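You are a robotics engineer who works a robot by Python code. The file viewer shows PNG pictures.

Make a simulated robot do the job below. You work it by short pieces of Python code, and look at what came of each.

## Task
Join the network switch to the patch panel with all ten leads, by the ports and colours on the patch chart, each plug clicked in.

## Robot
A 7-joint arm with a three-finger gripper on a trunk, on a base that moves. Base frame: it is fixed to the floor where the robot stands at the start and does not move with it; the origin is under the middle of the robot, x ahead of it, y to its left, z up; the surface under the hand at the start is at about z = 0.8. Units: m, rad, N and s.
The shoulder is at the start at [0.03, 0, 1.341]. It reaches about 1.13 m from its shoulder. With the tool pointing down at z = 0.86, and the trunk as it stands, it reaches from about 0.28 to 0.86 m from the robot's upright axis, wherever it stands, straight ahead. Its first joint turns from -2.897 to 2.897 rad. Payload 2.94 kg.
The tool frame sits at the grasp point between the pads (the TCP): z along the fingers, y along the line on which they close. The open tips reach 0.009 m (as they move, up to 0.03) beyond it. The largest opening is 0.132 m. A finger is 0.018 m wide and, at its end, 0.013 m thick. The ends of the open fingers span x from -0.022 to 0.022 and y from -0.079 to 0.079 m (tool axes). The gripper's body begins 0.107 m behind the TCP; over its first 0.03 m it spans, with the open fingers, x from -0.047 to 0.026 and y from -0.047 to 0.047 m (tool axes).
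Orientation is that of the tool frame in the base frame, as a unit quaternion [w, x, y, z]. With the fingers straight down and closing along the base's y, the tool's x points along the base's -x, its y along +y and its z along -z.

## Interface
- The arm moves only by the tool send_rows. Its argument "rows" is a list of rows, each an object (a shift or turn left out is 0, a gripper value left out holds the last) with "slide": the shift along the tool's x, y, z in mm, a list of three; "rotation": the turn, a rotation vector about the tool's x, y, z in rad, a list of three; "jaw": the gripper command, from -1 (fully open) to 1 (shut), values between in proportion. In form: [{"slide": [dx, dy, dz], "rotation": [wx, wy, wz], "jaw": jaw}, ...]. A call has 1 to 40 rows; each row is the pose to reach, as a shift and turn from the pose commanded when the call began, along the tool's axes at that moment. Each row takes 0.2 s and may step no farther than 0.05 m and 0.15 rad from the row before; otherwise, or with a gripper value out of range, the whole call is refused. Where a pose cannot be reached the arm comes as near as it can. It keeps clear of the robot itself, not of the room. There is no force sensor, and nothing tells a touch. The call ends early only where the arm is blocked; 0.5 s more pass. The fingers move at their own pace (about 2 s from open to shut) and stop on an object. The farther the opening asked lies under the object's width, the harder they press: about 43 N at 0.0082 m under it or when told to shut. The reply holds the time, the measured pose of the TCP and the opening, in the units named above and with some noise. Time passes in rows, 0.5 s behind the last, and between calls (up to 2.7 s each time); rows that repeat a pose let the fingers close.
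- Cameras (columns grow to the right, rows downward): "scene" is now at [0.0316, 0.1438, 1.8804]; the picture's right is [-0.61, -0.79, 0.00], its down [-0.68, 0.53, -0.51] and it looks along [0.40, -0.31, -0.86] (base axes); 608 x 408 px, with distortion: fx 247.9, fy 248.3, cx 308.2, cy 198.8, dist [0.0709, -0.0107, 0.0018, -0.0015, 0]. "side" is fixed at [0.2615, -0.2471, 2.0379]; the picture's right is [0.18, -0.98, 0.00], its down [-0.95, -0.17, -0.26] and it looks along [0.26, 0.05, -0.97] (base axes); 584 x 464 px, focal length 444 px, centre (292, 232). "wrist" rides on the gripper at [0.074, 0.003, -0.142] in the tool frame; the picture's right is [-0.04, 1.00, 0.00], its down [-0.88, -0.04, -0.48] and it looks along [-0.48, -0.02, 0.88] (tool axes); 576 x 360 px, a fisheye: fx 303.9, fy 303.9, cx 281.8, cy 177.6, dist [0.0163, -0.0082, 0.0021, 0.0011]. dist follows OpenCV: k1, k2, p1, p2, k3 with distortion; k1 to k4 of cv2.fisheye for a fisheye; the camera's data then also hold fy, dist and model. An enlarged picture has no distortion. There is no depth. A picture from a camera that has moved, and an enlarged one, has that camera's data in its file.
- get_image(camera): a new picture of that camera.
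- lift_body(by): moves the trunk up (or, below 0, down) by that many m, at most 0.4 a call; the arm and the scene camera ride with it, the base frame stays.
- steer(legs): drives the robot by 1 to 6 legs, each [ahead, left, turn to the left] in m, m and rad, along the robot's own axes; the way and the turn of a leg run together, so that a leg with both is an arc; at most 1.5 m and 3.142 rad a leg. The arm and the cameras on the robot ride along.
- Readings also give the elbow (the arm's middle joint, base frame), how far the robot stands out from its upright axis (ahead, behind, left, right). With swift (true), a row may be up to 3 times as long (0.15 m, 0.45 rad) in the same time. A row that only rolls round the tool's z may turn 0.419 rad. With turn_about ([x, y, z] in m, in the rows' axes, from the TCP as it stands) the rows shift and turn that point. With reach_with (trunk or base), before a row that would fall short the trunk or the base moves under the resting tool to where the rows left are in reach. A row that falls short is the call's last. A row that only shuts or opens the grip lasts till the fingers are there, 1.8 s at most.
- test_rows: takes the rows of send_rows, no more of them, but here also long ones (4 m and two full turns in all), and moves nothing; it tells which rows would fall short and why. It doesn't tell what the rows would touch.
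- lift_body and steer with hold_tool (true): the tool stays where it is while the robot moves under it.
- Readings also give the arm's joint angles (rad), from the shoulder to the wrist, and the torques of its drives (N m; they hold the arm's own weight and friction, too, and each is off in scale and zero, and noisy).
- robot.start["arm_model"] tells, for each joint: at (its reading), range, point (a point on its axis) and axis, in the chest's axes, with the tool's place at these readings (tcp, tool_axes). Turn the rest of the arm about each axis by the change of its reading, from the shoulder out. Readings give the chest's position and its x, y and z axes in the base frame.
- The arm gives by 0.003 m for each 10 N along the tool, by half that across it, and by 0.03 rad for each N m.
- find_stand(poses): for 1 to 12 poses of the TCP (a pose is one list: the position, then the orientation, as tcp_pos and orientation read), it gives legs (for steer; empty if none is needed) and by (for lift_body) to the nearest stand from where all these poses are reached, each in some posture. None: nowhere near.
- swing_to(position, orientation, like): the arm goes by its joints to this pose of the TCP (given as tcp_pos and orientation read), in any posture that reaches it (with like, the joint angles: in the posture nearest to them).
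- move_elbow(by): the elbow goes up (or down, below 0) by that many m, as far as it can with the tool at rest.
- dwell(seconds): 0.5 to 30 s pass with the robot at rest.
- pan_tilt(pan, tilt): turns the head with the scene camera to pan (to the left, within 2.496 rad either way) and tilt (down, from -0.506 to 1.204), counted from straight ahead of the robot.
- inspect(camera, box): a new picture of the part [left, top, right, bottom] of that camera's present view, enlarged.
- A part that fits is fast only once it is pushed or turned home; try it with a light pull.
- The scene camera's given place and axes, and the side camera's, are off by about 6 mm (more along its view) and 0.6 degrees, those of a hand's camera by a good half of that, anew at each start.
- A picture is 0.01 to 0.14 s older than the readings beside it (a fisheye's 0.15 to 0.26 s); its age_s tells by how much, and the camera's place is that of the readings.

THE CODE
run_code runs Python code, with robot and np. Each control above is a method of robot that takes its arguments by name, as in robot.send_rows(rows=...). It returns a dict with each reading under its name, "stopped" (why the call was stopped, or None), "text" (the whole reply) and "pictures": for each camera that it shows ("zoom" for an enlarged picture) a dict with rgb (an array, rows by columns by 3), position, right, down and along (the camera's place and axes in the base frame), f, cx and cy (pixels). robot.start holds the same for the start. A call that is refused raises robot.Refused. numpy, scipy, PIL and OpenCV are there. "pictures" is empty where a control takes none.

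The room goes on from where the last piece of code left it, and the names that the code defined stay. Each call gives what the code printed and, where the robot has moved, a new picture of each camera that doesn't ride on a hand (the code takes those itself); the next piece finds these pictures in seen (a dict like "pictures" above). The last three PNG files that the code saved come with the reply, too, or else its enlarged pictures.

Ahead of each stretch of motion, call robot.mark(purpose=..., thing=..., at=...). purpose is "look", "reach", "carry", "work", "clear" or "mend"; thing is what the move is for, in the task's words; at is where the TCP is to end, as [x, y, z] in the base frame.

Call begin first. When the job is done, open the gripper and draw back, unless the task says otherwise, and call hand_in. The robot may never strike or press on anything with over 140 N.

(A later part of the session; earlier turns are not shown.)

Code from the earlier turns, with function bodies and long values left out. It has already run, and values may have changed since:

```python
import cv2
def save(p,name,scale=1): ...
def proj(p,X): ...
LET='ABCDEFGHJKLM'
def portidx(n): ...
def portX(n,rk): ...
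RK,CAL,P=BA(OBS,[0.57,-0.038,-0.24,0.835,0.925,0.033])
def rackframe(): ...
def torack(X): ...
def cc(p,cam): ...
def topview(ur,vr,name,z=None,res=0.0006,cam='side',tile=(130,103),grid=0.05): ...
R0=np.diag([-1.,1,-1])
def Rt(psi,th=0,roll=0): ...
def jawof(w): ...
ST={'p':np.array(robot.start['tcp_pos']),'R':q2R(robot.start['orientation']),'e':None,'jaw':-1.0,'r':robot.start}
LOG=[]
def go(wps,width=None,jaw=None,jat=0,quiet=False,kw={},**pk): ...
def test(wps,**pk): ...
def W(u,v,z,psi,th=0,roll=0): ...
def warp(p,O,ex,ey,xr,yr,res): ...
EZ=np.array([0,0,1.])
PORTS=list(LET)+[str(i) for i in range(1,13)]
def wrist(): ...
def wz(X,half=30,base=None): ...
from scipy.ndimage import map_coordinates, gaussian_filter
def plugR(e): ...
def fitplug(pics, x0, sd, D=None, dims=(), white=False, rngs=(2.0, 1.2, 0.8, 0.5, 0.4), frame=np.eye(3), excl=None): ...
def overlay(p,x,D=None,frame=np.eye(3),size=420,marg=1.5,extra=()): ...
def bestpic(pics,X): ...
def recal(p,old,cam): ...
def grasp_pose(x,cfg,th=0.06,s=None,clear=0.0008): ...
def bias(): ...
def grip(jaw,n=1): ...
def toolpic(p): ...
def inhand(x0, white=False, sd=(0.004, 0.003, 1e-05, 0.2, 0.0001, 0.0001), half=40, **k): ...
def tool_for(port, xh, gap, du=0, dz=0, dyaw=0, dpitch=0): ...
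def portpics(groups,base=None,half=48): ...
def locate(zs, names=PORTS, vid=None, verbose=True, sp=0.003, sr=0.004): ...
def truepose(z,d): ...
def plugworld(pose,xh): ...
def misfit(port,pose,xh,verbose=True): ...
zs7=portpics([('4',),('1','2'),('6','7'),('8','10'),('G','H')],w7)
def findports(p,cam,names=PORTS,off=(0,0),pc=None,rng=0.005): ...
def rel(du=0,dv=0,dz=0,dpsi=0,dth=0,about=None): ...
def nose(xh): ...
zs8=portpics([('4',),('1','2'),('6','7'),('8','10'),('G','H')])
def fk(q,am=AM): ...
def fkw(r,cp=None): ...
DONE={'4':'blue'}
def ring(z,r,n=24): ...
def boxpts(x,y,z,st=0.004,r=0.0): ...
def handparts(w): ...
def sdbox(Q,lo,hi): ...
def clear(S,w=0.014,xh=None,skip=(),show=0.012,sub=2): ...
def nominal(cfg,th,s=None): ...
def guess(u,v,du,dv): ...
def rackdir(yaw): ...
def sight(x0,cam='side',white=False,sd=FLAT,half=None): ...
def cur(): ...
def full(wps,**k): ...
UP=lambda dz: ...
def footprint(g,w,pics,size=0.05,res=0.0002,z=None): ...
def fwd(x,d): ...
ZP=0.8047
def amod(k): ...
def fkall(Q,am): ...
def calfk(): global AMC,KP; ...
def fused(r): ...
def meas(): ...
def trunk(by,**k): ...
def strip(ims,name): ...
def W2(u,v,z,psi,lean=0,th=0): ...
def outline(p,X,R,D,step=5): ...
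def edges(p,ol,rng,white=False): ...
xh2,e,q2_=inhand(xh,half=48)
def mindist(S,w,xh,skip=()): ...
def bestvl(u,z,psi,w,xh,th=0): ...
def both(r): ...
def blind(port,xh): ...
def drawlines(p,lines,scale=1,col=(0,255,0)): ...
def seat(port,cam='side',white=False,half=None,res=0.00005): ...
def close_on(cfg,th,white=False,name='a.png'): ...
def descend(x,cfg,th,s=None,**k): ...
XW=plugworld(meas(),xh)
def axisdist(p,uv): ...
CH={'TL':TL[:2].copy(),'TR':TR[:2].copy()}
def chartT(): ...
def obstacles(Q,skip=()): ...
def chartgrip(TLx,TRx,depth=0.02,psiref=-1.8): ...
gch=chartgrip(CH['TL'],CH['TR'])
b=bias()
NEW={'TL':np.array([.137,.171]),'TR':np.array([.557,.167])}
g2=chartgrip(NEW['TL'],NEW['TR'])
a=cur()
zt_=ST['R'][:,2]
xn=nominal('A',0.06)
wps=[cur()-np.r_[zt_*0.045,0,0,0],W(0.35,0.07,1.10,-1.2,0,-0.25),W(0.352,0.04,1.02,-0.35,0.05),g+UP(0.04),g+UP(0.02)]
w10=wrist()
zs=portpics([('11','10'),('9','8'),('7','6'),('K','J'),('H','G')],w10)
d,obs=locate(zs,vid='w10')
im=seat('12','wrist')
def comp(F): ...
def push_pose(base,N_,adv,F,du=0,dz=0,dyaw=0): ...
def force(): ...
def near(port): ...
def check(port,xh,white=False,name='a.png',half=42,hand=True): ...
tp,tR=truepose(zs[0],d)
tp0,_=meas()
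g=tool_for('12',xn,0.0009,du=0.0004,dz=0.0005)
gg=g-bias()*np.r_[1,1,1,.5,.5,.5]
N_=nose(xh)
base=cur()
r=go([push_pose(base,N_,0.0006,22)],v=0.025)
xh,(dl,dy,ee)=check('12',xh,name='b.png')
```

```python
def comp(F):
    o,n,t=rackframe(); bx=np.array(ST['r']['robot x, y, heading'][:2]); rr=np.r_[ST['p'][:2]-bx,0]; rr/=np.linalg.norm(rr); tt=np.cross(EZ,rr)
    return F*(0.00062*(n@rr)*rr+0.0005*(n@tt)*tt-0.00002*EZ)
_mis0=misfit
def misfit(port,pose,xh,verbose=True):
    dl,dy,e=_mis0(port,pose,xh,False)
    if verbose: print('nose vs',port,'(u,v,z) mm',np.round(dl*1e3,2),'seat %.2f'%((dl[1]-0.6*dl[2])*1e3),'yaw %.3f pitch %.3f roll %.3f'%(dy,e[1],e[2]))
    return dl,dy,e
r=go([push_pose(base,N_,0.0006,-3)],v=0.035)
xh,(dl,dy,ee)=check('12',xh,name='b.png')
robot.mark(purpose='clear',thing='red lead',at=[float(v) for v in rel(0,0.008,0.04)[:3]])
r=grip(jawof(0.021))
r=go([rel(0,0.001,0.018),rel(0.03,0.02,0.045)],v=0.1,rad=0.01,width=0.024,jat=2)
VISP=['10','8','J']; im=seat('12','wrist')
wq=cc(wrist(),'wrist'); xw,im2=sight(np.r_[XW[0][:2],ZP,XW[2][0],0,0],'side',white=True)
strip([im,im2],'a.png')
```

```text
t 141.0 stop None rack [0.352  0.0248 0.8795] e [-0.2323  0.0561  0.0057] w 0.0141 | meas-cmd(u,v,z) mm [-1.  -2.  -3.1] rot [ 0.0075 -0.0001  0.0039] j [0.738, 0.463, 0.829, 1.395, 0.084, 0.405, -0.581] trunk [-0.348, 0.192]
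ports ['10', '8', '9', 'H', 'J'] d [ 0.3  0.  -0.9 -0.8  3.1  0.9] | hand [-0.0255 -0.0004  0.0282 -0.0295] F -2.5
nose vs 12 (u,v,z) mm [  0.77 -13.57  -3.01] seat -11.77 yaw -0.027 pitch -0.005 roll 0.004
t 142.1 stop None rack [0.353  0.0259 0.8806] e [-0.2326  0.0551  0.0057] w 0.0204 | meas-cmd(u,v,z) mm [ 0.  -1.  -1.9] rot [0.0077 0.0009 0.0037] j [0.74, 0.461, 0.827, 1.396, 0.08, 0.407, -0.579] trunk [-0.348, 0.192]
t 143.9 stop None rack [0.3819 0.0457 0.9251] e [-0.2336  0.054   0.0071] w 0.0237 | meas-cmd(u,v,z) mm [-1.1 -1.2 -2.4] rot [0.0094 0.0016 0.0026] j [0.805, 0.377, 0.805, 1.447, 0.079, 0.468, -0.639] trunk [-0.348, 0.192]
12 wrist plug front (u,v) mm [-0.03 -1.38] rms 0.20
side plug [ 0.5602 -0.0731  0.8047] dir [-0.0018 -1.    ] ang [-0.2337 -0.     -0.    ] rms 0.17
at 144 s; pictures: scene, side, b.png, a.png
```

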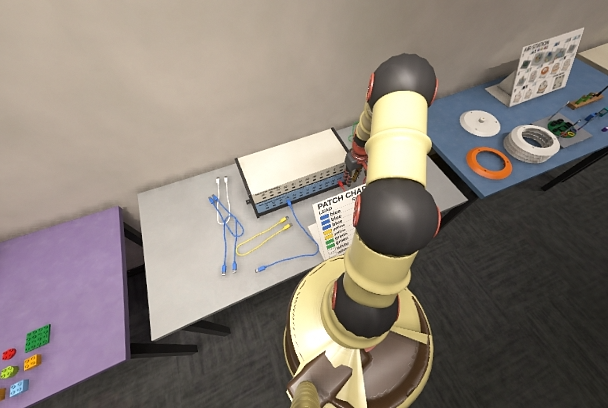

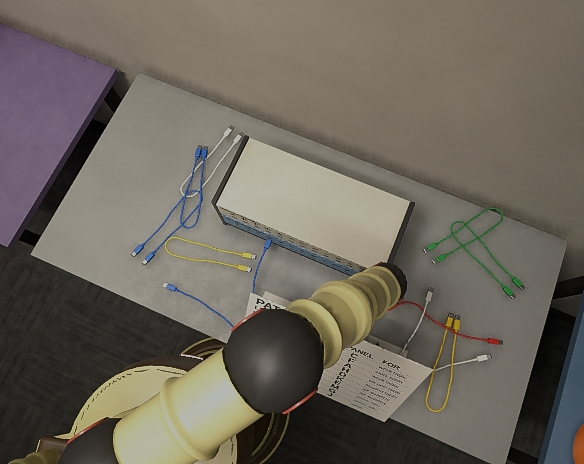

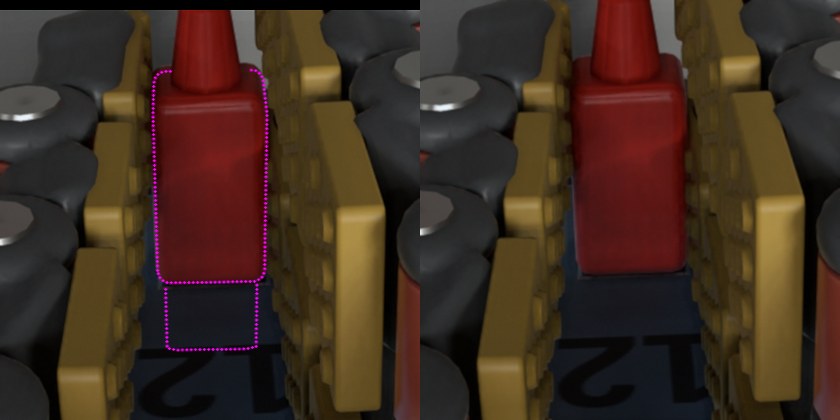

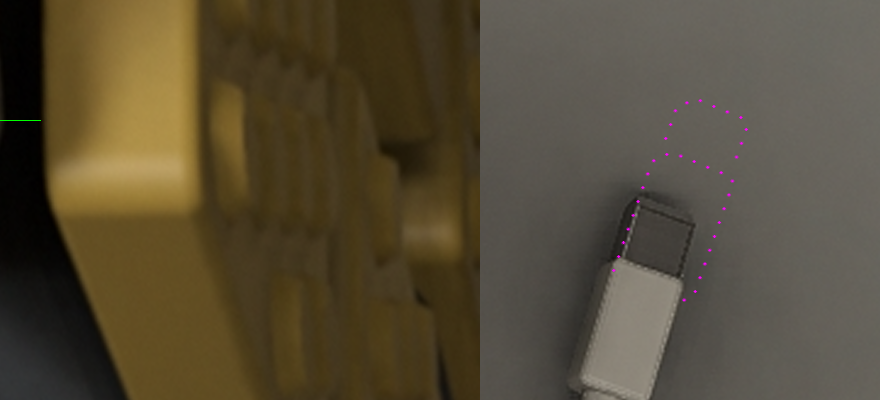

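```python
TH=0.06
def approach(x,via,thing,white=False,width=0.024,s=None,v=0.18,dz=0.016,th=None,psi=None,**k):
    th=TH if th is None else th
    g=grasp_pose(x,'A',th,s)
    if psi is not None: g[3]+=2*np.pi*np.round((psi-g[3])/(2*np.pi))
    b=bias(); b[3:]=0
    wps=list(via)+[g+UP(0.05)-b,g+UP(dz)-b]; c=clear(full(wps)[1:],width)
    assert min(a[0] for a in c.values())>0.002
    robot.mark(purpose='reach',thing=thing,at=[float(v) for v in g[:3]])
    r=go(wps,v=v,width=width,**k)
    x2,im=sight(x,'wrist',white=white); g=grasp_pose(x2,'A',th,s)
    strip([im,footprint(g,width,[cc(wz([x2[:3]],75),'wrist')],res=0.00025)],'a.png'); return x2
xw,im=sight(guess(0.558,-0.052,0,-1),'side',white=True)
xw=approach(xw,[W(0.47,0.04,0.925,RK[2],0.06)],'white lead',white=True)
```

```text
side plug [ 0.5578 -0.0501  0.8047] dir [-0.0459 -0.9989] ang [-0.1896 -0.     -0.    ] rms 0.33
clear: 
t 146.1 stop None rack [ 0.558  -0.024   0.8472] e [-0.1911  0.0608  0.004 ] w 0.0237 | meas-cmd(u,v,z) mm [-2.1 -0.6 -2.6] rot [ 0.0038 -0.0015 -0.0015] j [0.962, 0.89, 0.586, 0.941, 0.072, 0.679, -0.826] trunk [-0.348, 0.192]
wrist plug [ 0.556  -0.0476  0.8047] dir [-0.0459 -0.9989] ang [-0.1897 -0.     -0.    ] rms 0.31
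at 146 s; pictures: scene, side, a.png
```

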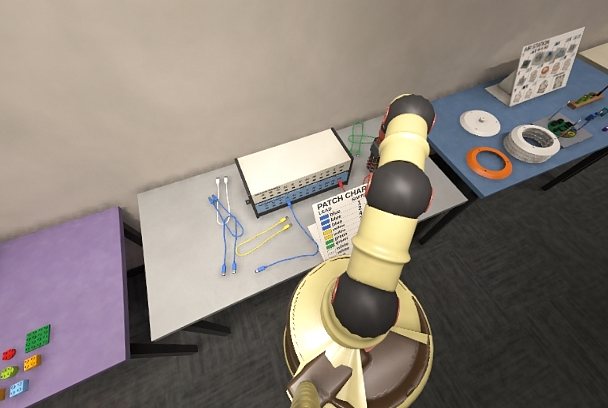

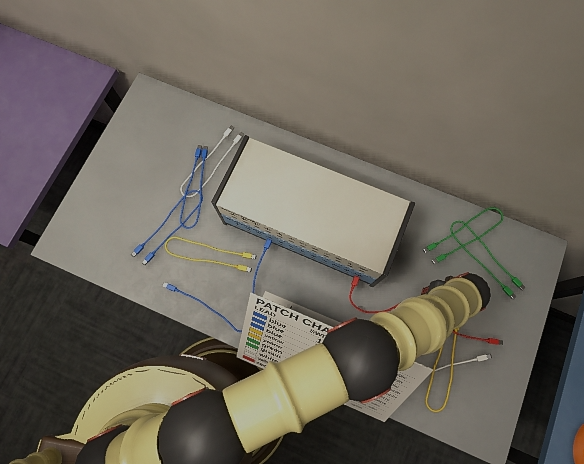

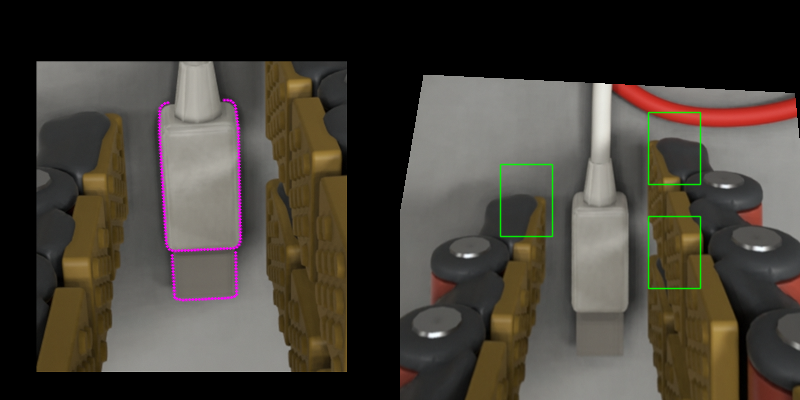

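```python
def descend(x,cfg='A',th=None,s=None,frm=0.0,lat=0.0,**k):
    g=grasp_pose(x,cfg,TH if th is None else th,s); b=bias(); b[3:]*=0.5; g=g-b+UP(0.0007)
    off=fwd(x,frm)+np.r_[-np.sin(x[3])*lat,np.cos(x[3])*lat,0,0,0,0]
    return go([g+off+UP(0.008),g+off,g] if (frm or lat) else [g+UP(0.007),g],v=0.05,rad=0.003,**k)
r=descend(xw,frm=0.006); xh=close_on('A',TH,white=True)
pr=topview((0.4,0.9),(-0.15,0.32),'b.png',res=0.0007)
```

```text
t 147.6 stop None rack [ 0.5578 -0.0235  0.8317] e [-0.1915  0.0608  0.0047] w 0.0237 | meas-cmd(u,v,z) mm [-1.5 -2.1 -3. ] rot [ 0.0064 -0.0024 -0.0026] j [0.963, 0.915, 0.588, 0.929, 0.075, 0.665, -0.829] trunk [-0.348, 0.192]
t 149.0 stop None rack [ 0.5584 -0.0214  0.8317] e [-0.1918  0.06    0.0047] w 0.0138 | meas-cmd(u,v,z) mm [-0.9 -0.  -3. ] rot [ 0.0065 -0.0016 -0.0029] j [0.965, 0.916, 0.588, 0.929, 0.073, 0.665, -0.829] trunk [-0.348, 0.192]
in hand [-0.0265 -0.0004  0.0285 -0.0169 -0.06    0.    ] rms 0.39 nominal z 0.0282 tq [-0.55, -26.32, -31.78, -11.67, 0.11, -0.13, -0.14]
at 149 s; pictures: scene, side, a.png, b.png
```

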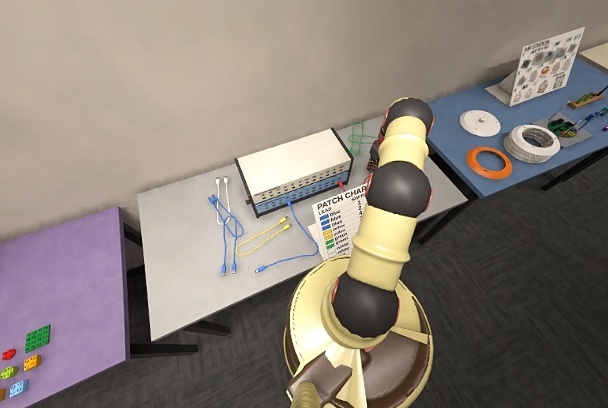

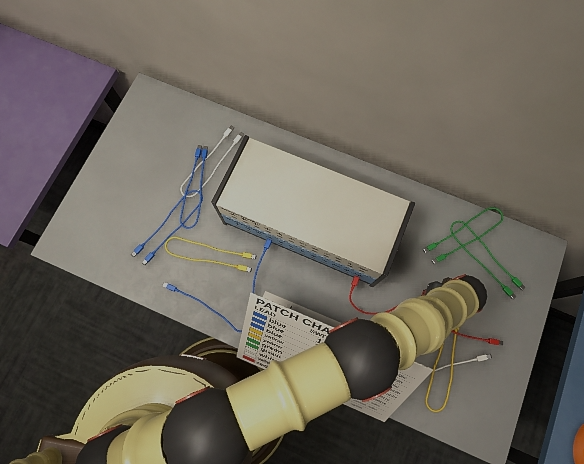

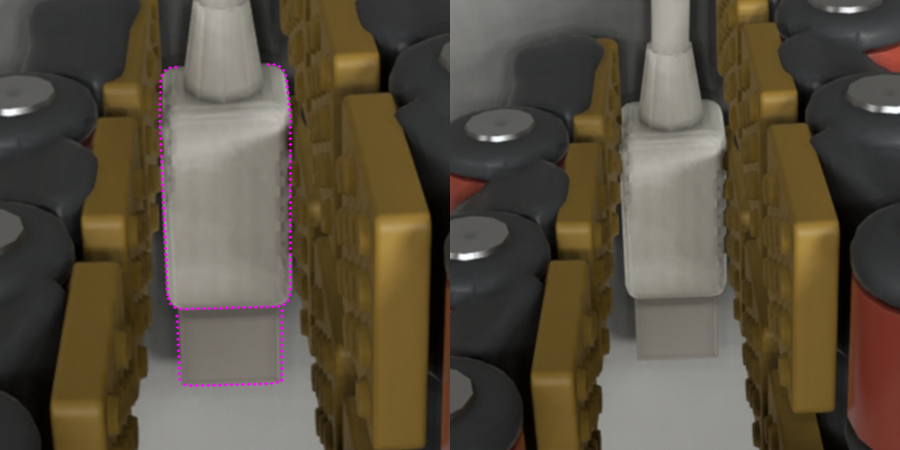

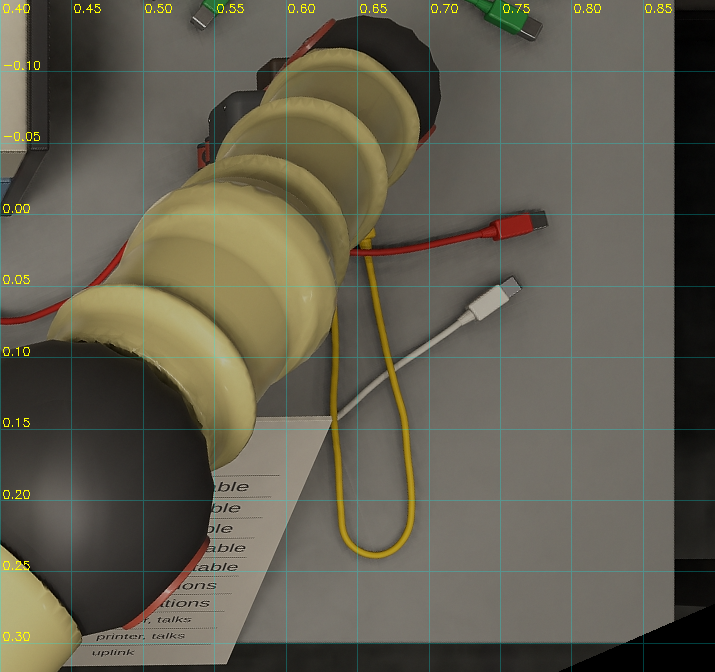

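```python
ZOFF=0.0004
def carry(port,xh,via,thing,white=False,v=0.15,gap=0.018,hover=0.02,side=0.0,**k):
    global N_
    PS=RK[2]; globals()['PSIREF']=PS+2*np.pi*np.round((via[-1][3]-PS)/(2*np.pi)); g=tool_for(port,xh,gap,dz=ZOFF); N_=nose(xh); o,n,t=rackframe()
    b=bias(); b[3:]=0; b[:2]*=0.5
    wps=list(via)+[g+UP(hover)+np.r_[t*side-n*0.004,0,0,0]-b,g-b]; c=clear(full(wps,rad=0.02)[2:]+b,xh=xh)
    assert min(a[0] for k_,a in c.items() if k_[1]!='table')>0.002
    robot.mark(purpose='carry',thing=thing,at=[float(v) for v in g[:3]])
    r=go(wps,v=v,rad=0.02,**k)
    save(wrist(),'w.png',1.3)
    return check(port,xh,white)
xh,(dl,dy,ee)=carry('8',xh,[cur()+UP(0.04),W(0.50,0.0,0.905,0.4,0.06),W(0.45,0.055,0.91,0.6,0.06),W(0.30,0.06,0.91,0.5,0.06)],'white lead',white=True,side=0.005)
```

```text
clear: plug-rack 6.0@1.00, cam-chart 9.7@0.71
t 154.0 stop None rack [0.2231 0.046  0.886 ] e [-0.2141  0.0576  0.0054] w 0.0138 | meas-cmd(u,v,z) mm [-1.4 -0.1 -0.6] rot [0.0068 0.001  0.0046] j [0.524, 0.356, 0.85, 1.599, 0.086, 0.281, -0.391] trunk [-0.348, 0.192]
ports ['10', '11', '2', '3', '5', 'C', 'D', 'L', 'M'] d [ 0.   1.5 -0.2 -3.2  0.8  0. ] | hand [-0.0265 -0.0005  0.0285 -0.0165] F 0.1
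nose vs 8 (u,v,z) mm [-1.16  5.32  3.28] seat 3.35 yaw 0.005 pitch -0.006 roll 0.006
at 154 s; pictures: scene, side, w.png, a.png
```

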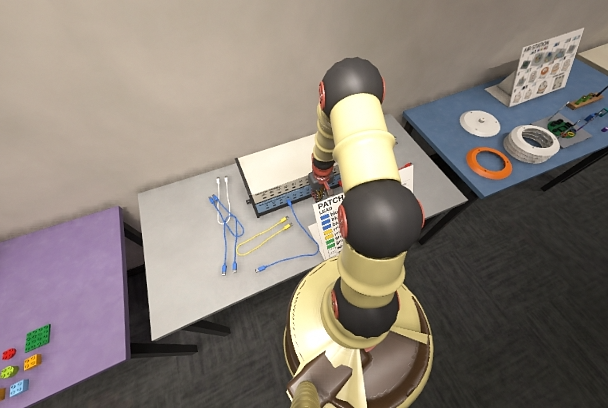

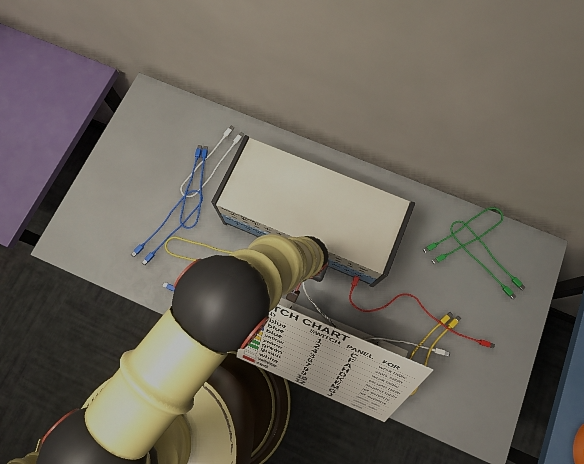

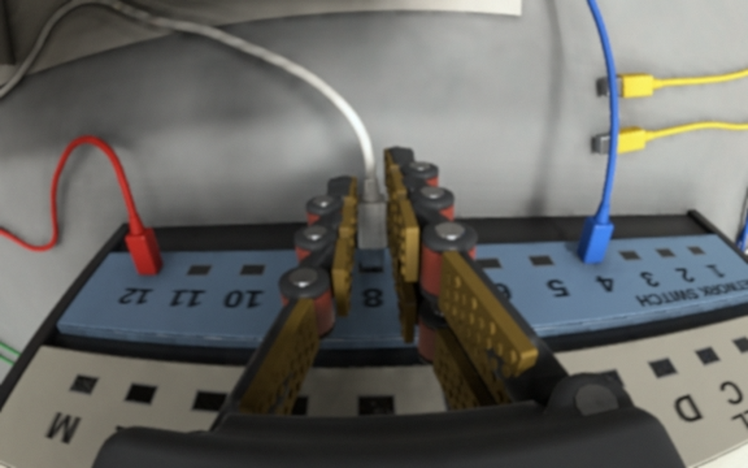

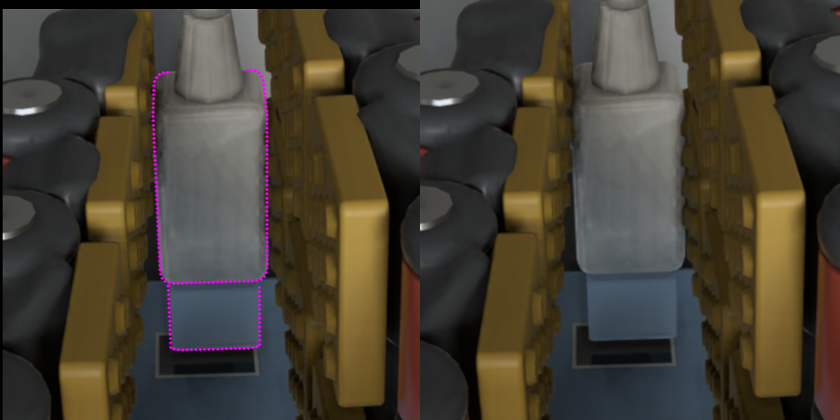

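```python
ZOFF=-0.0002; INLOG=[]
def insert(port,xh,dl,dy,thing,white=False,F=20,zoff=None):
    zo=ZOFF if zoff is None else zoff; N_=nose(xh)
    robot.mark(purpose='work',thing=thing,at=[float(v) for v in rel(-dl[0],-dl[1]-0.0117,-dl[2])[:3]])
    for it in range(3):
        if abs(dl[0])<0.0007 and abs(dl[2]-zo)<0.0007 and abs(dy)<0.02: break
        if it and abs(dl[0])<0.0012 and abs(dl[2]-zo)<0.0012: break
        go([rel(-dl[0],-(dl[1]-0.002),zo-dl[2],-dy,about=N_)],v=0.03,quiet=True)
        xh,(dl,dy,ee)=check(port,xh,white,name='a.png')
    base=cur(); gp=dl[1]; k=dict(du=-dl[0],dz=zo-dl[2],dyaw=-dy)
    go([push_pose(base,N_,max(gp-0.0005,0.0003),0,**k),push_pose(base,N_,gp+0.003,1,**k),push_pose(base,N_,gp+0.007,7,**k),push_pose(base,N_,gp+0.0117,8,**k),push_pose(base,N_,gp+0.0117,F,**k)],v=0.03,rad=0.001,quiet=True)
    xh,(d2,_,_)=check(port,xh,white,name='b.png'); seat_=(d2[1]-0.6*d2[2])*1e3; INLOG.append((port,d2.copy(),seat_))
    if seat_>-11.2: print('NOT HOME'); return False,xh,(base,gp,k)
    go([push_pose(base,N_,gp+0.0117,-3.5,**k)],v=0.04,quiet=True)
    xh,(d3,_,_)=check(port,xh,white,name='b.png'); s3=(d3[1]-0.6*d3[2])*1e3
    ok=s3<-11.1 and s3-seat_<0.45; print('HELD' if ok else 'MOVED'); return ok,xh,(base,gp,k)
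def release(port,colour,thing,wps,width=0.024,v=0.15,**k):
    DONE[port]=colour
    robot.mark(purpose='clear',thing=thing,at=[float(v) for v in wps[-1][:3]])
    wps=[rel(0,0.002,0.018)]+list(wps); c=clear(full(wps,rad=0.015)[1:],0.020,skip=(port,))
    grip(jawof(0.020)); return go(wps,v=v,rad=0.015,width=width,jat=3,**k)
ok,xh,st=insert('8',xh,dl,dy,'white lead',white=True)
```

```text
ports ['10', '11', '2', '3', '5', '6', 'C', 'D', 'L', 'M'] d [ 0.3  1.2 -1.1 -1.6  0.4  0.5] | hand [-0.0265 -0.0005  0.0285 -0.0177] F 0.4
nose vs 8 (u,v,z) mm [ 0.81  2.48 -0.68] seat 2.89 yaw -0.004 pitch 0.002 roll 0.003
ports ['10', '11', '2', '3', '5', '6', 'C', 'D', 'L', 'M'] d [ 1.3  0.7 -0.7 -4.1  2.2 -4.9] | hand [-0.0261 -0.0008  0.0285 -0.035 ] F 28.9
nose vs 8 (u,v,z) mm [ 0.03  0.34 -8.48] seat 5.43 yaw -0.024 pitch -0.031 roll 0.009
NOT HOME
at 157 s; pictures: scene, side, a.png, b.png
```

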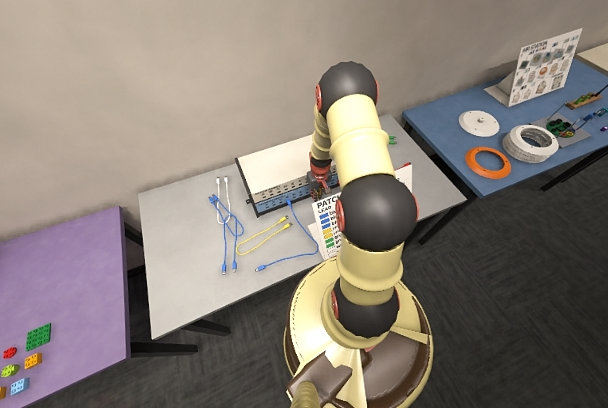

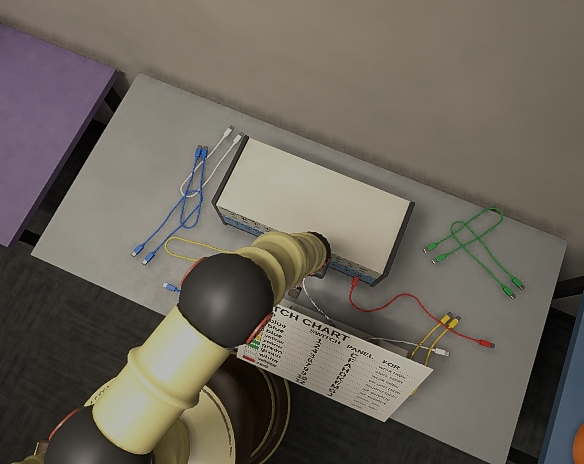

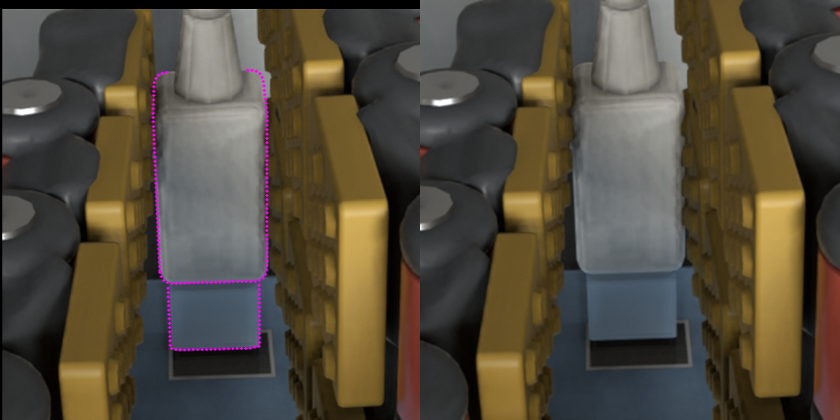

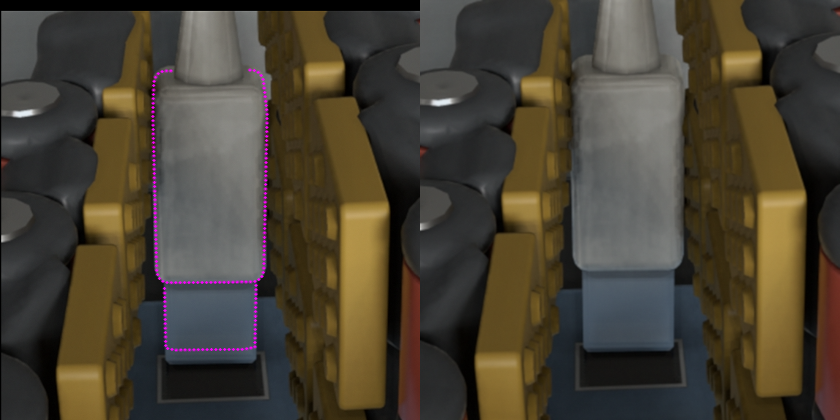

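```python
print(ST['r']['text'])
base,gp,k=st; o,n,t=rackframe()
bk=base.copy(); bk[:3]-=n*0.008
robot.mark(purpose='mend',thing='white lead',at=[float(v) for v in bk[:3]])
r=go([base,bk],v=0.035,rad=0.002); print(r['joint torques'])
x0=xh.copy(); x0[4]+=0.2; x0[2]-=0.003
x2,e,q=inhand(x0,white=True,sd=(.004,.003,.003,.2,.3,1e-4),half=48,rngs=(3,2,1.2,.8,.5)); print(x2,e)
strip([overlay(q,x2,frame=R0,size=450,marg=1.5),cv2.resize(q['rgb'].astype(np.uint8),(450,450))],'a.png')
pr=topview((0.2,0.9),(-0.15,0.32),'b.png',res=0.0007)
```

```text
t: 156.9
tcp_pos: [0.4695, -0.2451, 0.8762]
orientation: [0.017, 0.11, 0.994, 0.001]
grip_width: 0.0138
joint angles: [0.513, 0.417, 0.829, 1.545, 0.049, 0.323, -0.339]
joint torques: [-9.92, -28.89, -59.01, -37.24, 1.44, -8.41, -0.44]
elbow: [0.3058, -0.1575, 1.52]
joints allow a turn about the tool's z of: [3.316, -2.618]
trunk travel left (down, up): [-0.348, 0.192]
robot x, y, heading: [-0.0031, 0.0022, -0.001]
stands out: [0.526, 0.27, 0.27, 0.306]
chest position: [-0.0021, -0.0013, 1.2797]
chest axes: [[1.0, -0.0001, 0.0014], [0.0001, 1.0, 0.0006], [-0.0014, -0.0006, 1.0]]
head pan, tilt: [-0.658, 1.033]
t 158.8 stop None rack [0.2236 0.0493 0.8821] e [-0.2235  0.0592  0.0033] w 0.0138 | meas-cmd(u,v,z) mm [-1.8 -1.5 -1.1] rot [ 0.0044 -0.0002 -0.0001] j [0.527, 0.356, 0.855, 1.604, 0.084, 0.267, -0.384] trunk [-0.348, 0.192]
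[-0.84, -17.34, -26.06, -6.81, 0.05, -0.14, -0.15]
[-0.0237 -0.0009  0.0198 -0.0535  0.5327  0.    ] 0.49797063949217274
at 159 s; pictures: scene, side, a.png, b.png
```

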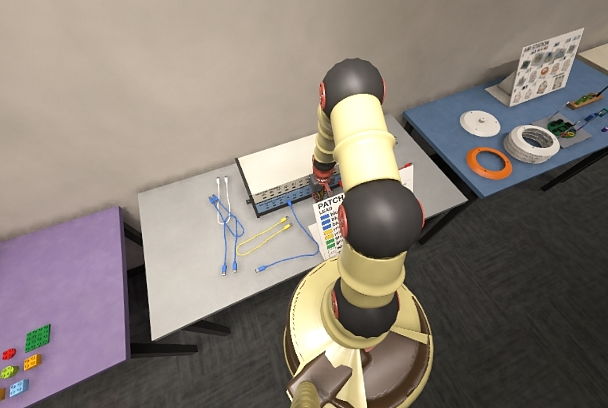

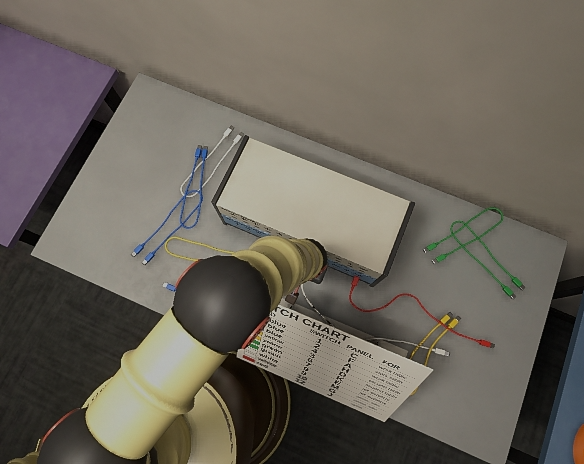

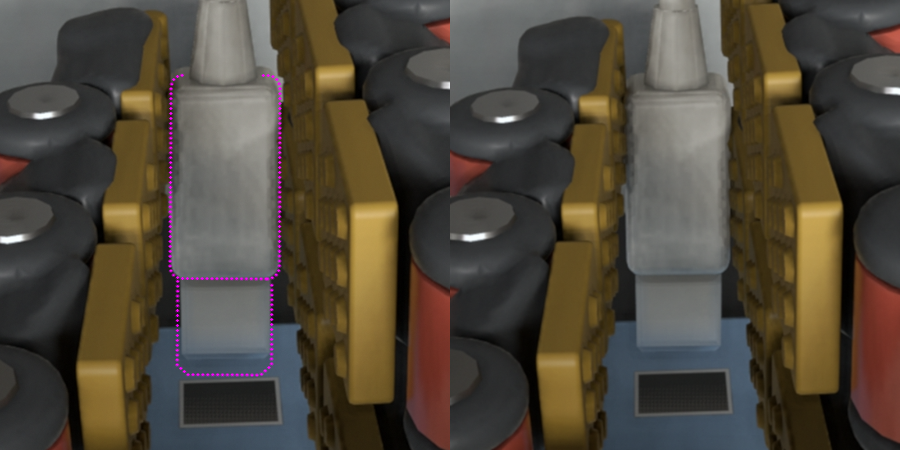

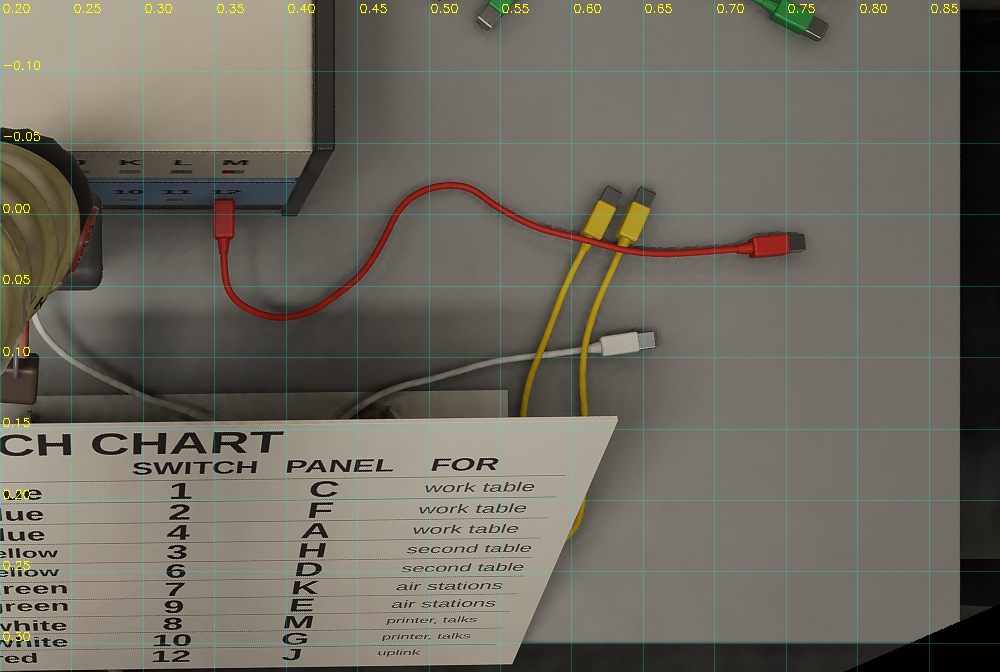

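```python
b=bias(); b[3:]=0
g=W(0.235,0.062,0.8345,RK[2]+0.1,0.06)
wps=[g+UP(0.03)-b,g-b]; clear(full(wps),xh=xh)
robot.mark(purpose='mend',thing='white lead',at=[float(v) for v in g[:3]])
r=go(wps,v=0.08,rad=0.015); print(r['joint torques'])
r=grip(jawof(0.021)); print(r['joint torques'])
X_,R_,e_=plugworld(meas(),xh)
xw,im=sight(np.r_[X_[:2],ZP,e_[0],0,0],'wrist',white=True,half=48)
tp,tR=meas(); print('tool',tR.T@(xw[:3]-tp))
strip([im,cv2.resize(wz([xw[:3]],60)['rgb'].astype(np.uint8),(400,400))],'a.png')
```

```text
clear: plug-table 4.0@1.00, finger-table 5.3@1.00, plug-rack 10.9@0.00
t 160.7 stop None rack [0.2353 0.0622 0.8344] e [-0.1336  0.0656  0.0021] w 0.0138 | meas-cmd(u,v,z) mm [-1.5 -1.3 -1.2] rot [ 0.0013 -0.0058  0.0019] j [0.562, 0.429, 0.913, 1.546, 0.157, 0.194, -0.581] trunk [-0.348, 0.192]
[0.05, -17.65, -24.96, -5.44, 0.09, -0.2, -0.27]
t 161.5 stop None rack [0.2356 0.0623 0.8336] e [-0.1316  0.0616  0.0045] w 0.021 | meas-cmd(u,v,z) mm [-1.2 -1.2 -2. ] rot [ 0.0043 -0.0021  0.0039] j [0.562, 0.433, 0.913, 1.545, 0.155, 0.195, -0.581] trunk [-0.348, 0.192]
[-0.11, -17.87, -25.04, -5.79, 0.13, -0.13, -0.25]
wrist plug [0.2287 0.0353 0.8047] dir [-0.3819 -0.9242] ang [0.1563 0.     0.    ] rms 0.49
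tool [-0.0258  0.0039  0.0305]
at 162 s; pictures: scene, side, a.png
```

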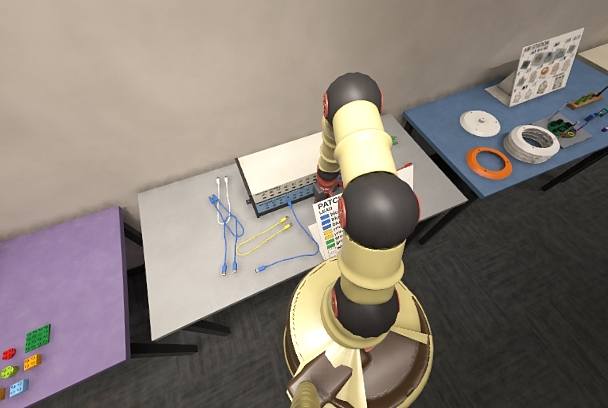

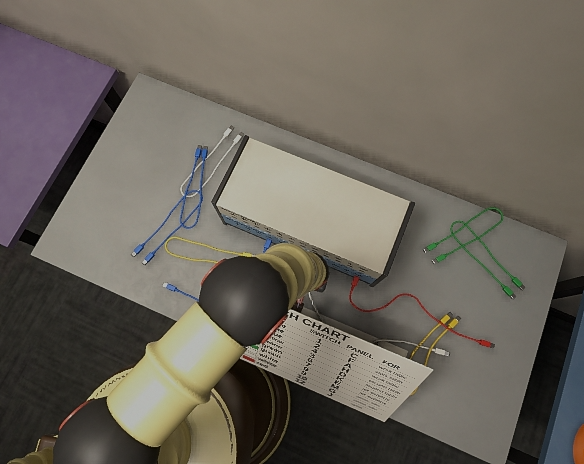

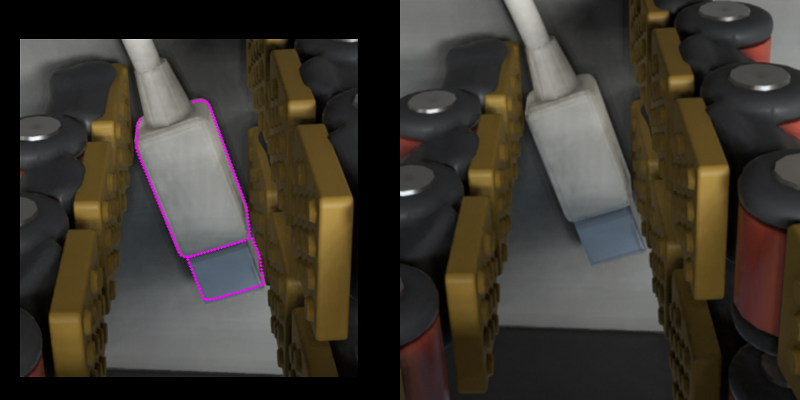

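```python
g=grasp_pose(xw,'A',TH,0.0235,clear=-0.0022); b=bias(); b[3:]*=0.5; clear(g,0.021)
r=go([g-b],v=0.03); print(r['joint torques'])
x1,im=sight(xw,'wrist',white=True,half=48); tp,tR=meas(); print('tool',tR.T@(x1[:3]-tp))
xh=close_on('A',TH,white=True,name='b.png'); strip([im],'a.png')
```

```text
clear: finger-table -1.9@0.00
t 162.8 stop None rack [0.2379 0.0587 0.8297] e [0.1542 0.0607 0.0035] w 0.021 | meas-cmd(u,v,z) mm [-1.5 -0.8 -0.7] rot [ 0.0059 -0.0006 -0.0001] j [0.572, 0.431, 0.948, 1.491, 0.197, 0.23, -0.918] trunk [-0.348, 0.192]
[0.82, -16.72, -25.7, -6.24, 0.01, -0.37, -0.25]
wrist plug [0.2227 0.0345 0.8047] dir [-0.6617 -0.7498] ang [ 0.4875 -0.      0.    ] rms 0.32
tool [-0.0266  0.0047  0.0266]
t 164.1 stop None rack [0.2382 0.0581 0.8289] e [0.1547 0.0588 0.0054] w 0.0141 | meas-cmd(u,v,z) mm [-1.2 -1.5 -1.5] rot [0.0075 0.0016 0.0004] j [0.572, 0.433, 0.946, 1.491, 0.195, 0.232, -0.915] trunk [-0.348, 0.192]
in hand [-0.0231 -0.0005  0.0261 -0.0275 -0.0594  0.    ] rms 0.46 nominal z 0.0282 tq [-0.55, -17.58, -25.12, -5.4, 0.15, 0.07, -0.21]
at 164 s; pictures: scene, side, b.png, a.png
```

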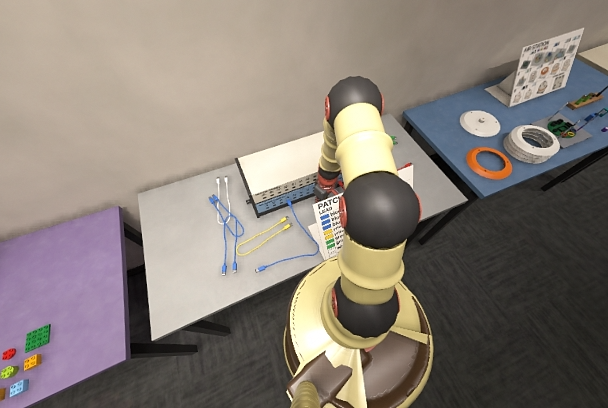

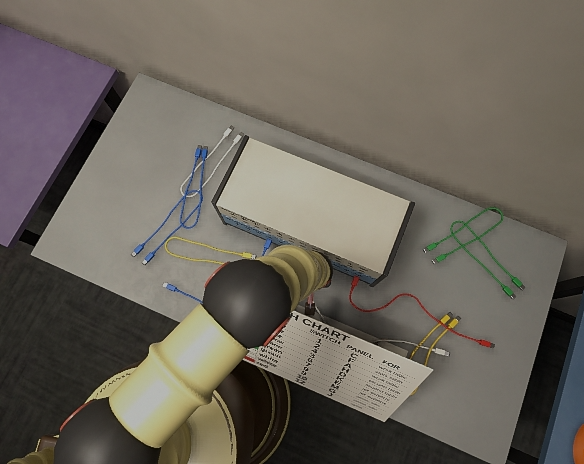

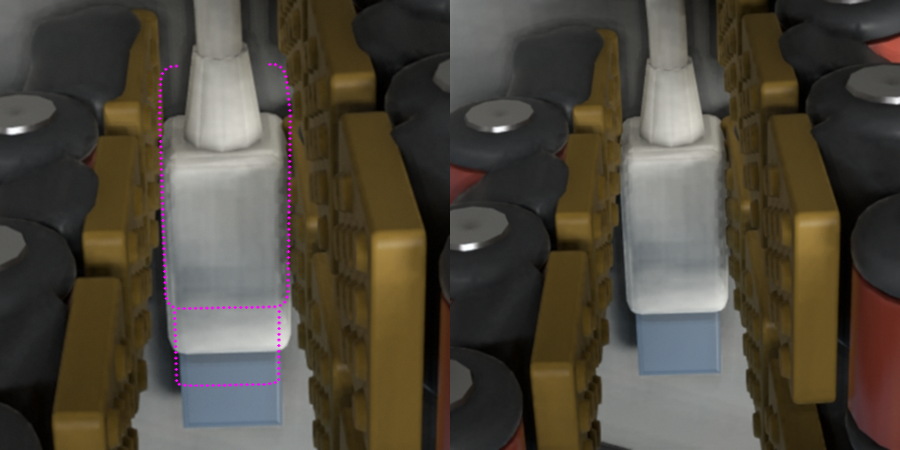

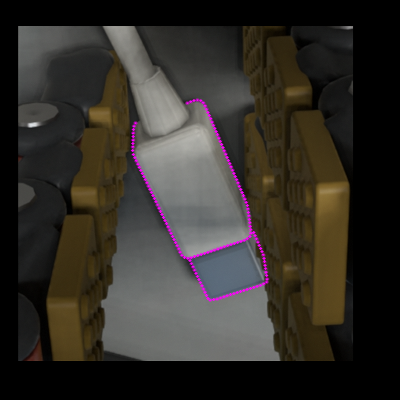

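```python
x0=xh.copy(); x0[0]=-0.029; x0[2]=0.0265; xh,e,qw=inhand(x0,white=True,half=48,rngs=(2,1.2,.8,.5)); print(xh,e)
def widths(q,x,show=True):
    # rectify on the nose's top and the body's shoulder planes; profiles across
    R=R0@plugR(x[3:6]); res=0.00005; out=[]; ims=[]
    for zz,xr in((0.0039,(0.002,0.009)),(0.0043,(-0.022,-0.002))):
        im,m=warp(q,x[:3]+R@[0,0,zz],R[:,1],R[:,0],(-0.009,0.009),xr,res); lab=cv2.cvtColor(im.astype(np.float32)/255,cv2.COLOR_RGB2LAB)
        g=np.linalg.norm(np.diff(gaussian_filter(np.median(lab,0),(1,0)),axis=0),axis=1); y=(np.arange(len(g))+1)*res*1e3-9
        pk=[(round(float(y[i]+0.025*(g[i-1]-g[i+1])/(g[i-1]-2*g[i]+g[i+1])),2),round(float(g[i]),1)) for i in range(1,len(g)-1) if g[i]>g[i-1] and g[i]>=g[i+1] and g[i]>0.25 and (4.6<abs(y[i])<6.6 if zz<0.004 else 6.1<abs(y[i])<7.6)]
        out.append(pk); ims.append(im[:140])
    print('nose',out[0],'\n  body',out[1]); return np.vstack(ims)
ims=[]
for nm,q_,x_ in[('blue7',toolpic(zs7[0]),np.array([-0.0249,-0.0004,0.0283,-0.0187,-0.06,0])),('blue8',toolpic(zs8[0]),np.array([-0.0249,-0.0005,0.0283,-0.0199,-0.06,0])),('redB',q2_,np.array([0.0247,-0.0004,0.0262,3.1561,-0.034,0])),('white',qw,xh)]:
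    q_.pop('lab',None); print(nm); ims.append(widths(q_,x_))
    xx,D,e=fitplug([q_],x_,(.004,.003,.004,.2,1e-4,1e-4),white=(nm=='white'),frame=R0,rngs=(1,.7,.5,.4)); print('  z free',xx,e)
strip(ims,'a.png'); strip([overlay(qw,xh,frame=R0,size=450,marg=1.5)],'b.png')
for l in LOG[-14:]:
    a,b=both(l[2]); print(np.round(torack(a[0]),4),np.round((torack(a[0])-torack(b[0]))*1e3,1))
```

```text
[-0.0293 -0.0003  0.0265 -0.0061 -0.0594  0.    ] 0.3287016670336673
blue7
nose [(-5.52, 0.5), (5.05, 0.3), (5.65, 0.3), (6.07, 0.4)] 
  body [(-7.2, 1.6), (-6.84, 3.1), (-6.24, 0.6), (6.58, 3.8), (6.82, 2.3), (7.15, 0.6), (7.36, 1.0)]
  z free [-0.0255 -0.0004  0.0293 -0.0184 -0.06    0.    ] 0.29721295275697884
blue8
nose [(-6.22, 0.4), (-5.98, 0.3), (-5.51, 1.1), (5.1, 0.3), (5.47, 0.3), (6.04, 1.3)] 
  body [(-7.14, 2.0), (-6.79, 3.1), (6.74, 3.3), (7.2, 0.5), (7.39, 1.2)]
  z free [-0.0254 -0.0004  0.0293 -0.0183 -0.06    0.    ] 0.2773780005332222
redB
nose [(-5.66, 4.2), (-4.98, 3.2), (4.98, 8.5), (5.44, 8.0), (5.8, 2.6)] 
  body [(-6.78, 3.5), (-6.47, 2.2), (6.2, 1.4), (6.79, 7.9)]
  z free [ 0.0246 -0.0004  0.0266  3.1576 -0.034   0.    ] 0.32696144561696494
white
nose [(-6.39, 0.3), (-5.79, 4.5), (-5.03, 0.5), (5.19, 1.3), (5.53, 1.5), (5.74, 1.4)] 
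  body [(-7.26, 0.3), (-6.94, 5.8), (-6.58, 1.0), (-6.28, 1.4), (6.3, 0.7), (6.84, 1.8), (6.98, 0.9), (7.14, 1.5)]
  z free [-0.029  -0.0003  0.0261 -0.0063 -0.0594  0.    ] 0.30168462862966644
[0.3516 0.0252 0.8782] [-0.7  0.7 -2.5]
[0.3533 0.0256 0.8803] [ 0.7 -0.6 -0.7]
[0.3817 0.0461 0.9247] [-0.4  0.8 -0.8]
[ 0.5576 -0.0245  0.846 ] [-0.9 -1.1 -2.4]
[ 0.5565 -0.0231  0.8309] [-2.6  0.8 -1.6]
[ 0.5579 -0.0216  0.8299] [-1.  -0.5 -3.5]
[0.2229 0.0464 0.8852] [-0.3  0.6 -1.6]
[0.2248 0.0428 0.881 ] [-0.4 -0.2  0. ]
[0.2241 0.039  0.8745] [-0.7  0.  -1.7]
[0.2241 0.0479 0.8817] [ 0.9 -2.9 -0.7]
[0.2355 0.0614 0.8341] [ 0.4 -1.6 -0.5]
[0.2352 0.0628 0.8324] [-0.9  1.  -2.4]
[0.2372 0.0591 0.8282] [-1.2  0.8 -2.9]
[0.2376 0.0588 0.8277] [-1.3  1.5 -2.4]
at 164 s; pictures: a.png, b.png
```

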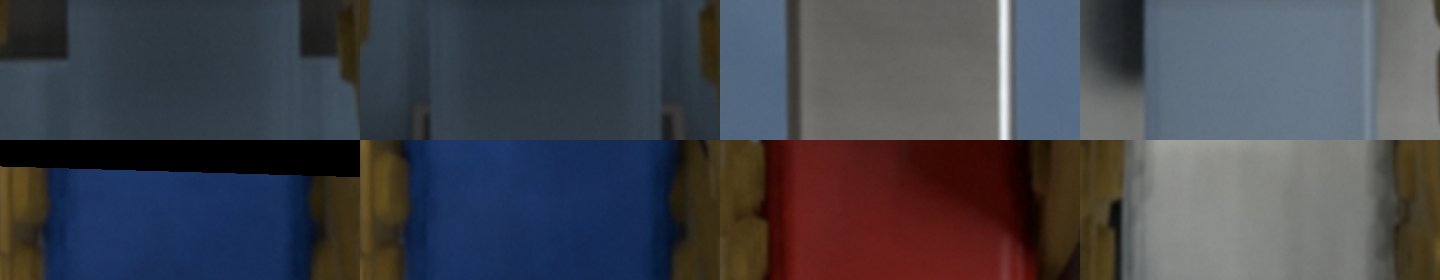

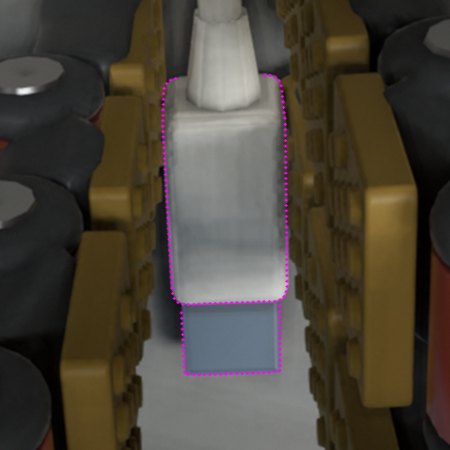

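```python
calfk()
print(np.round(np.array([(torack(both(l[2])[0][0])-torack(both(l[2])[1][0]))*1e3 for l in LOG[-40:]]).T,1))
def insert(port,xh,dl,dy,thing,white=False,F=20,zoff=0.0):
    zo=zoff; N_=nose(xh)
    robot.mark(purpose='work',thing=thing,at=[float(v) for v in rel(-dl[0],-dl[1]-0.0117,-dl[2])[:3]])
    for it in range(3):
        lim=0.0007 if it==0 else 0.0012
        if abs(dl[0])<lim and abs(dl[2]-zo)<lim and abs(dy)<0.02: break
        go([rel(-dl[0],-(dl[1]-0.002),zo-dl[2],-dy,about=N_)],v=0.03,quiet=True)
        xh,(dl,dy,ee)=check(port,xh,white,name='a.png')
    base=cur(); gp=dl[1]; k=dict(du=-dl[0]*0.8,dz=(zo-dl[2])*0.8,dyaw=-dy)
    go([push_pose(base,N_,max(gp-0.001,0.0003),0,**k),push_pose(base,N_,gp+0.0045,1,**k)],v=0.025,rad=0.001,quiet=True)
    xh,(d1,_,_)=check(port,xh,white,name='a.png'); s1=(d1[1]-0.6*d1[2])*1e3
    if s1>-2.6 or d1[1]>-0.0022: print('NOT ENTERED'); return False,xh,(base,gp,k,d1)
    return finish(port,xh,base,gp,k,white,F)
def finish(port,xh,base,gp,k,white=False,F=20):
    N_=nose(xh)
    go([push_pose(base,N_,gp+0.0075,7,**k),push_pose(base,N_,gp+0.0117,8,**k),push_pose(base,N_,gp+0.0117,F,**k)],v=0.03,rad=0.001,quiet=True)
    xh,(d2,_,_)=check(port,xh,white,name='b.png'); seat_=(d2[1]-0.6*d2[2])*1e3; INLOG.append((port,d2.copy(),seat_))
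    if seat_>-11.2: print('NOT HOME'); return False,xh,(base,gp,k,d2)
    go([push_pose(base,N_,gp+0.0117,-3.5,**k)],v=0.04,quiet=True)
    xh,(d3,_,_)=check(port,xh,white,name='b.png'); s3=(d3[1]-0.6*d3[2])*1e3
    ok=s3<-11.1 and s3-seat_<0.45; print('HELD' if ok else 'MOVED'); return ok,xh,(base,gp,k,d3)
x0=xh.copy(); x0[2]=0.0272; x0[0]-=0.0004
xh,(dl,dy,ee)=carry('8',x0,[cur()+UP(0.03)],'white lead',white=True,hover=0.0,v=0.08)
```

```text
fk fit pos rms mm [0.82 0.79 0.96] rot [1.27 1.38 1.4 ] 77
[[ 0.   0.6  1.   1.1 -0.   0.4 -0.6 -0.7  0.8  0.6 -0.1 -0.7 -0.7 -2.   0.7  0.6 -0.9 -0.4  0.6  0.5 -0.3  0.1  0.4  0.6  0.5  0.5 -0.2  1.2 -0.1  0.4 -1.2
   0.4 -0.  -0.  -0.3  1.2  0.9 -0.4 -0.8 -0.8]
 [-0.3  0.9  1.1 -0.4 -0.3  0.2  0.2 -1.4 -0.2  1.   0.3  0.  -1.2  0.2 -0.   0.  -0.6  0.6  0.4  0.8  0.1 -0.4  1.3  0.7  0.5  0.3  0.6 -0.6  0.8 -1.1  0.8
  -0.5  0.6 -0.2 -0.  -2.9 -1.7  0.9  0.6  1.4]
 [ 0.8  2.   2.   0.1  0.   1.8 -1.   0.2  0.  -0.5  1.4 -1.3 -0.7 -1.   0.5  0.7  1.2 -0.5 -0.1 -0.7 -0.1 -0.3 -0.1  0.6  0.3 -1.2 -1.2  0.6  0.3 -0.4  0.4
  -1.4 -0.6  1.  -0.6  0.3  0.8 -1.2 -1.5 -1. ]]
clear: plug-rack 6.0@1.00
t 167.0 stop None rack [0.2244 0.0485 0.8795] e [-0.2268  0.0593  0.0038] w 0.0141 | meas-cmd(u,v,z) mm [ 0.1 -1.5 -2.9] rot [ 0.004  -0.0009  0.0026] j [0.525, 0.354, 0.867, 1.595, 0.08, 0.267, -0.374] trunk [-0.348, 0.192]
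ports ['10', '11', '2', '3', '5', 'C', 'D', 'L', 'M'] d [ 1.2 -0.6 -1.2 -1.9  1.7 -0.2] | hand [-0.0297 -0.0003  0.0272 -0.0044] F 0.0
nose vs 8 (u,v,z) mm [-0.61  6.67 -1.77] seat 7.74 yaw 0.003 pitch -0.002 roll 0.003
at 167 s; pictures: scene, side, w.png, a.png
```

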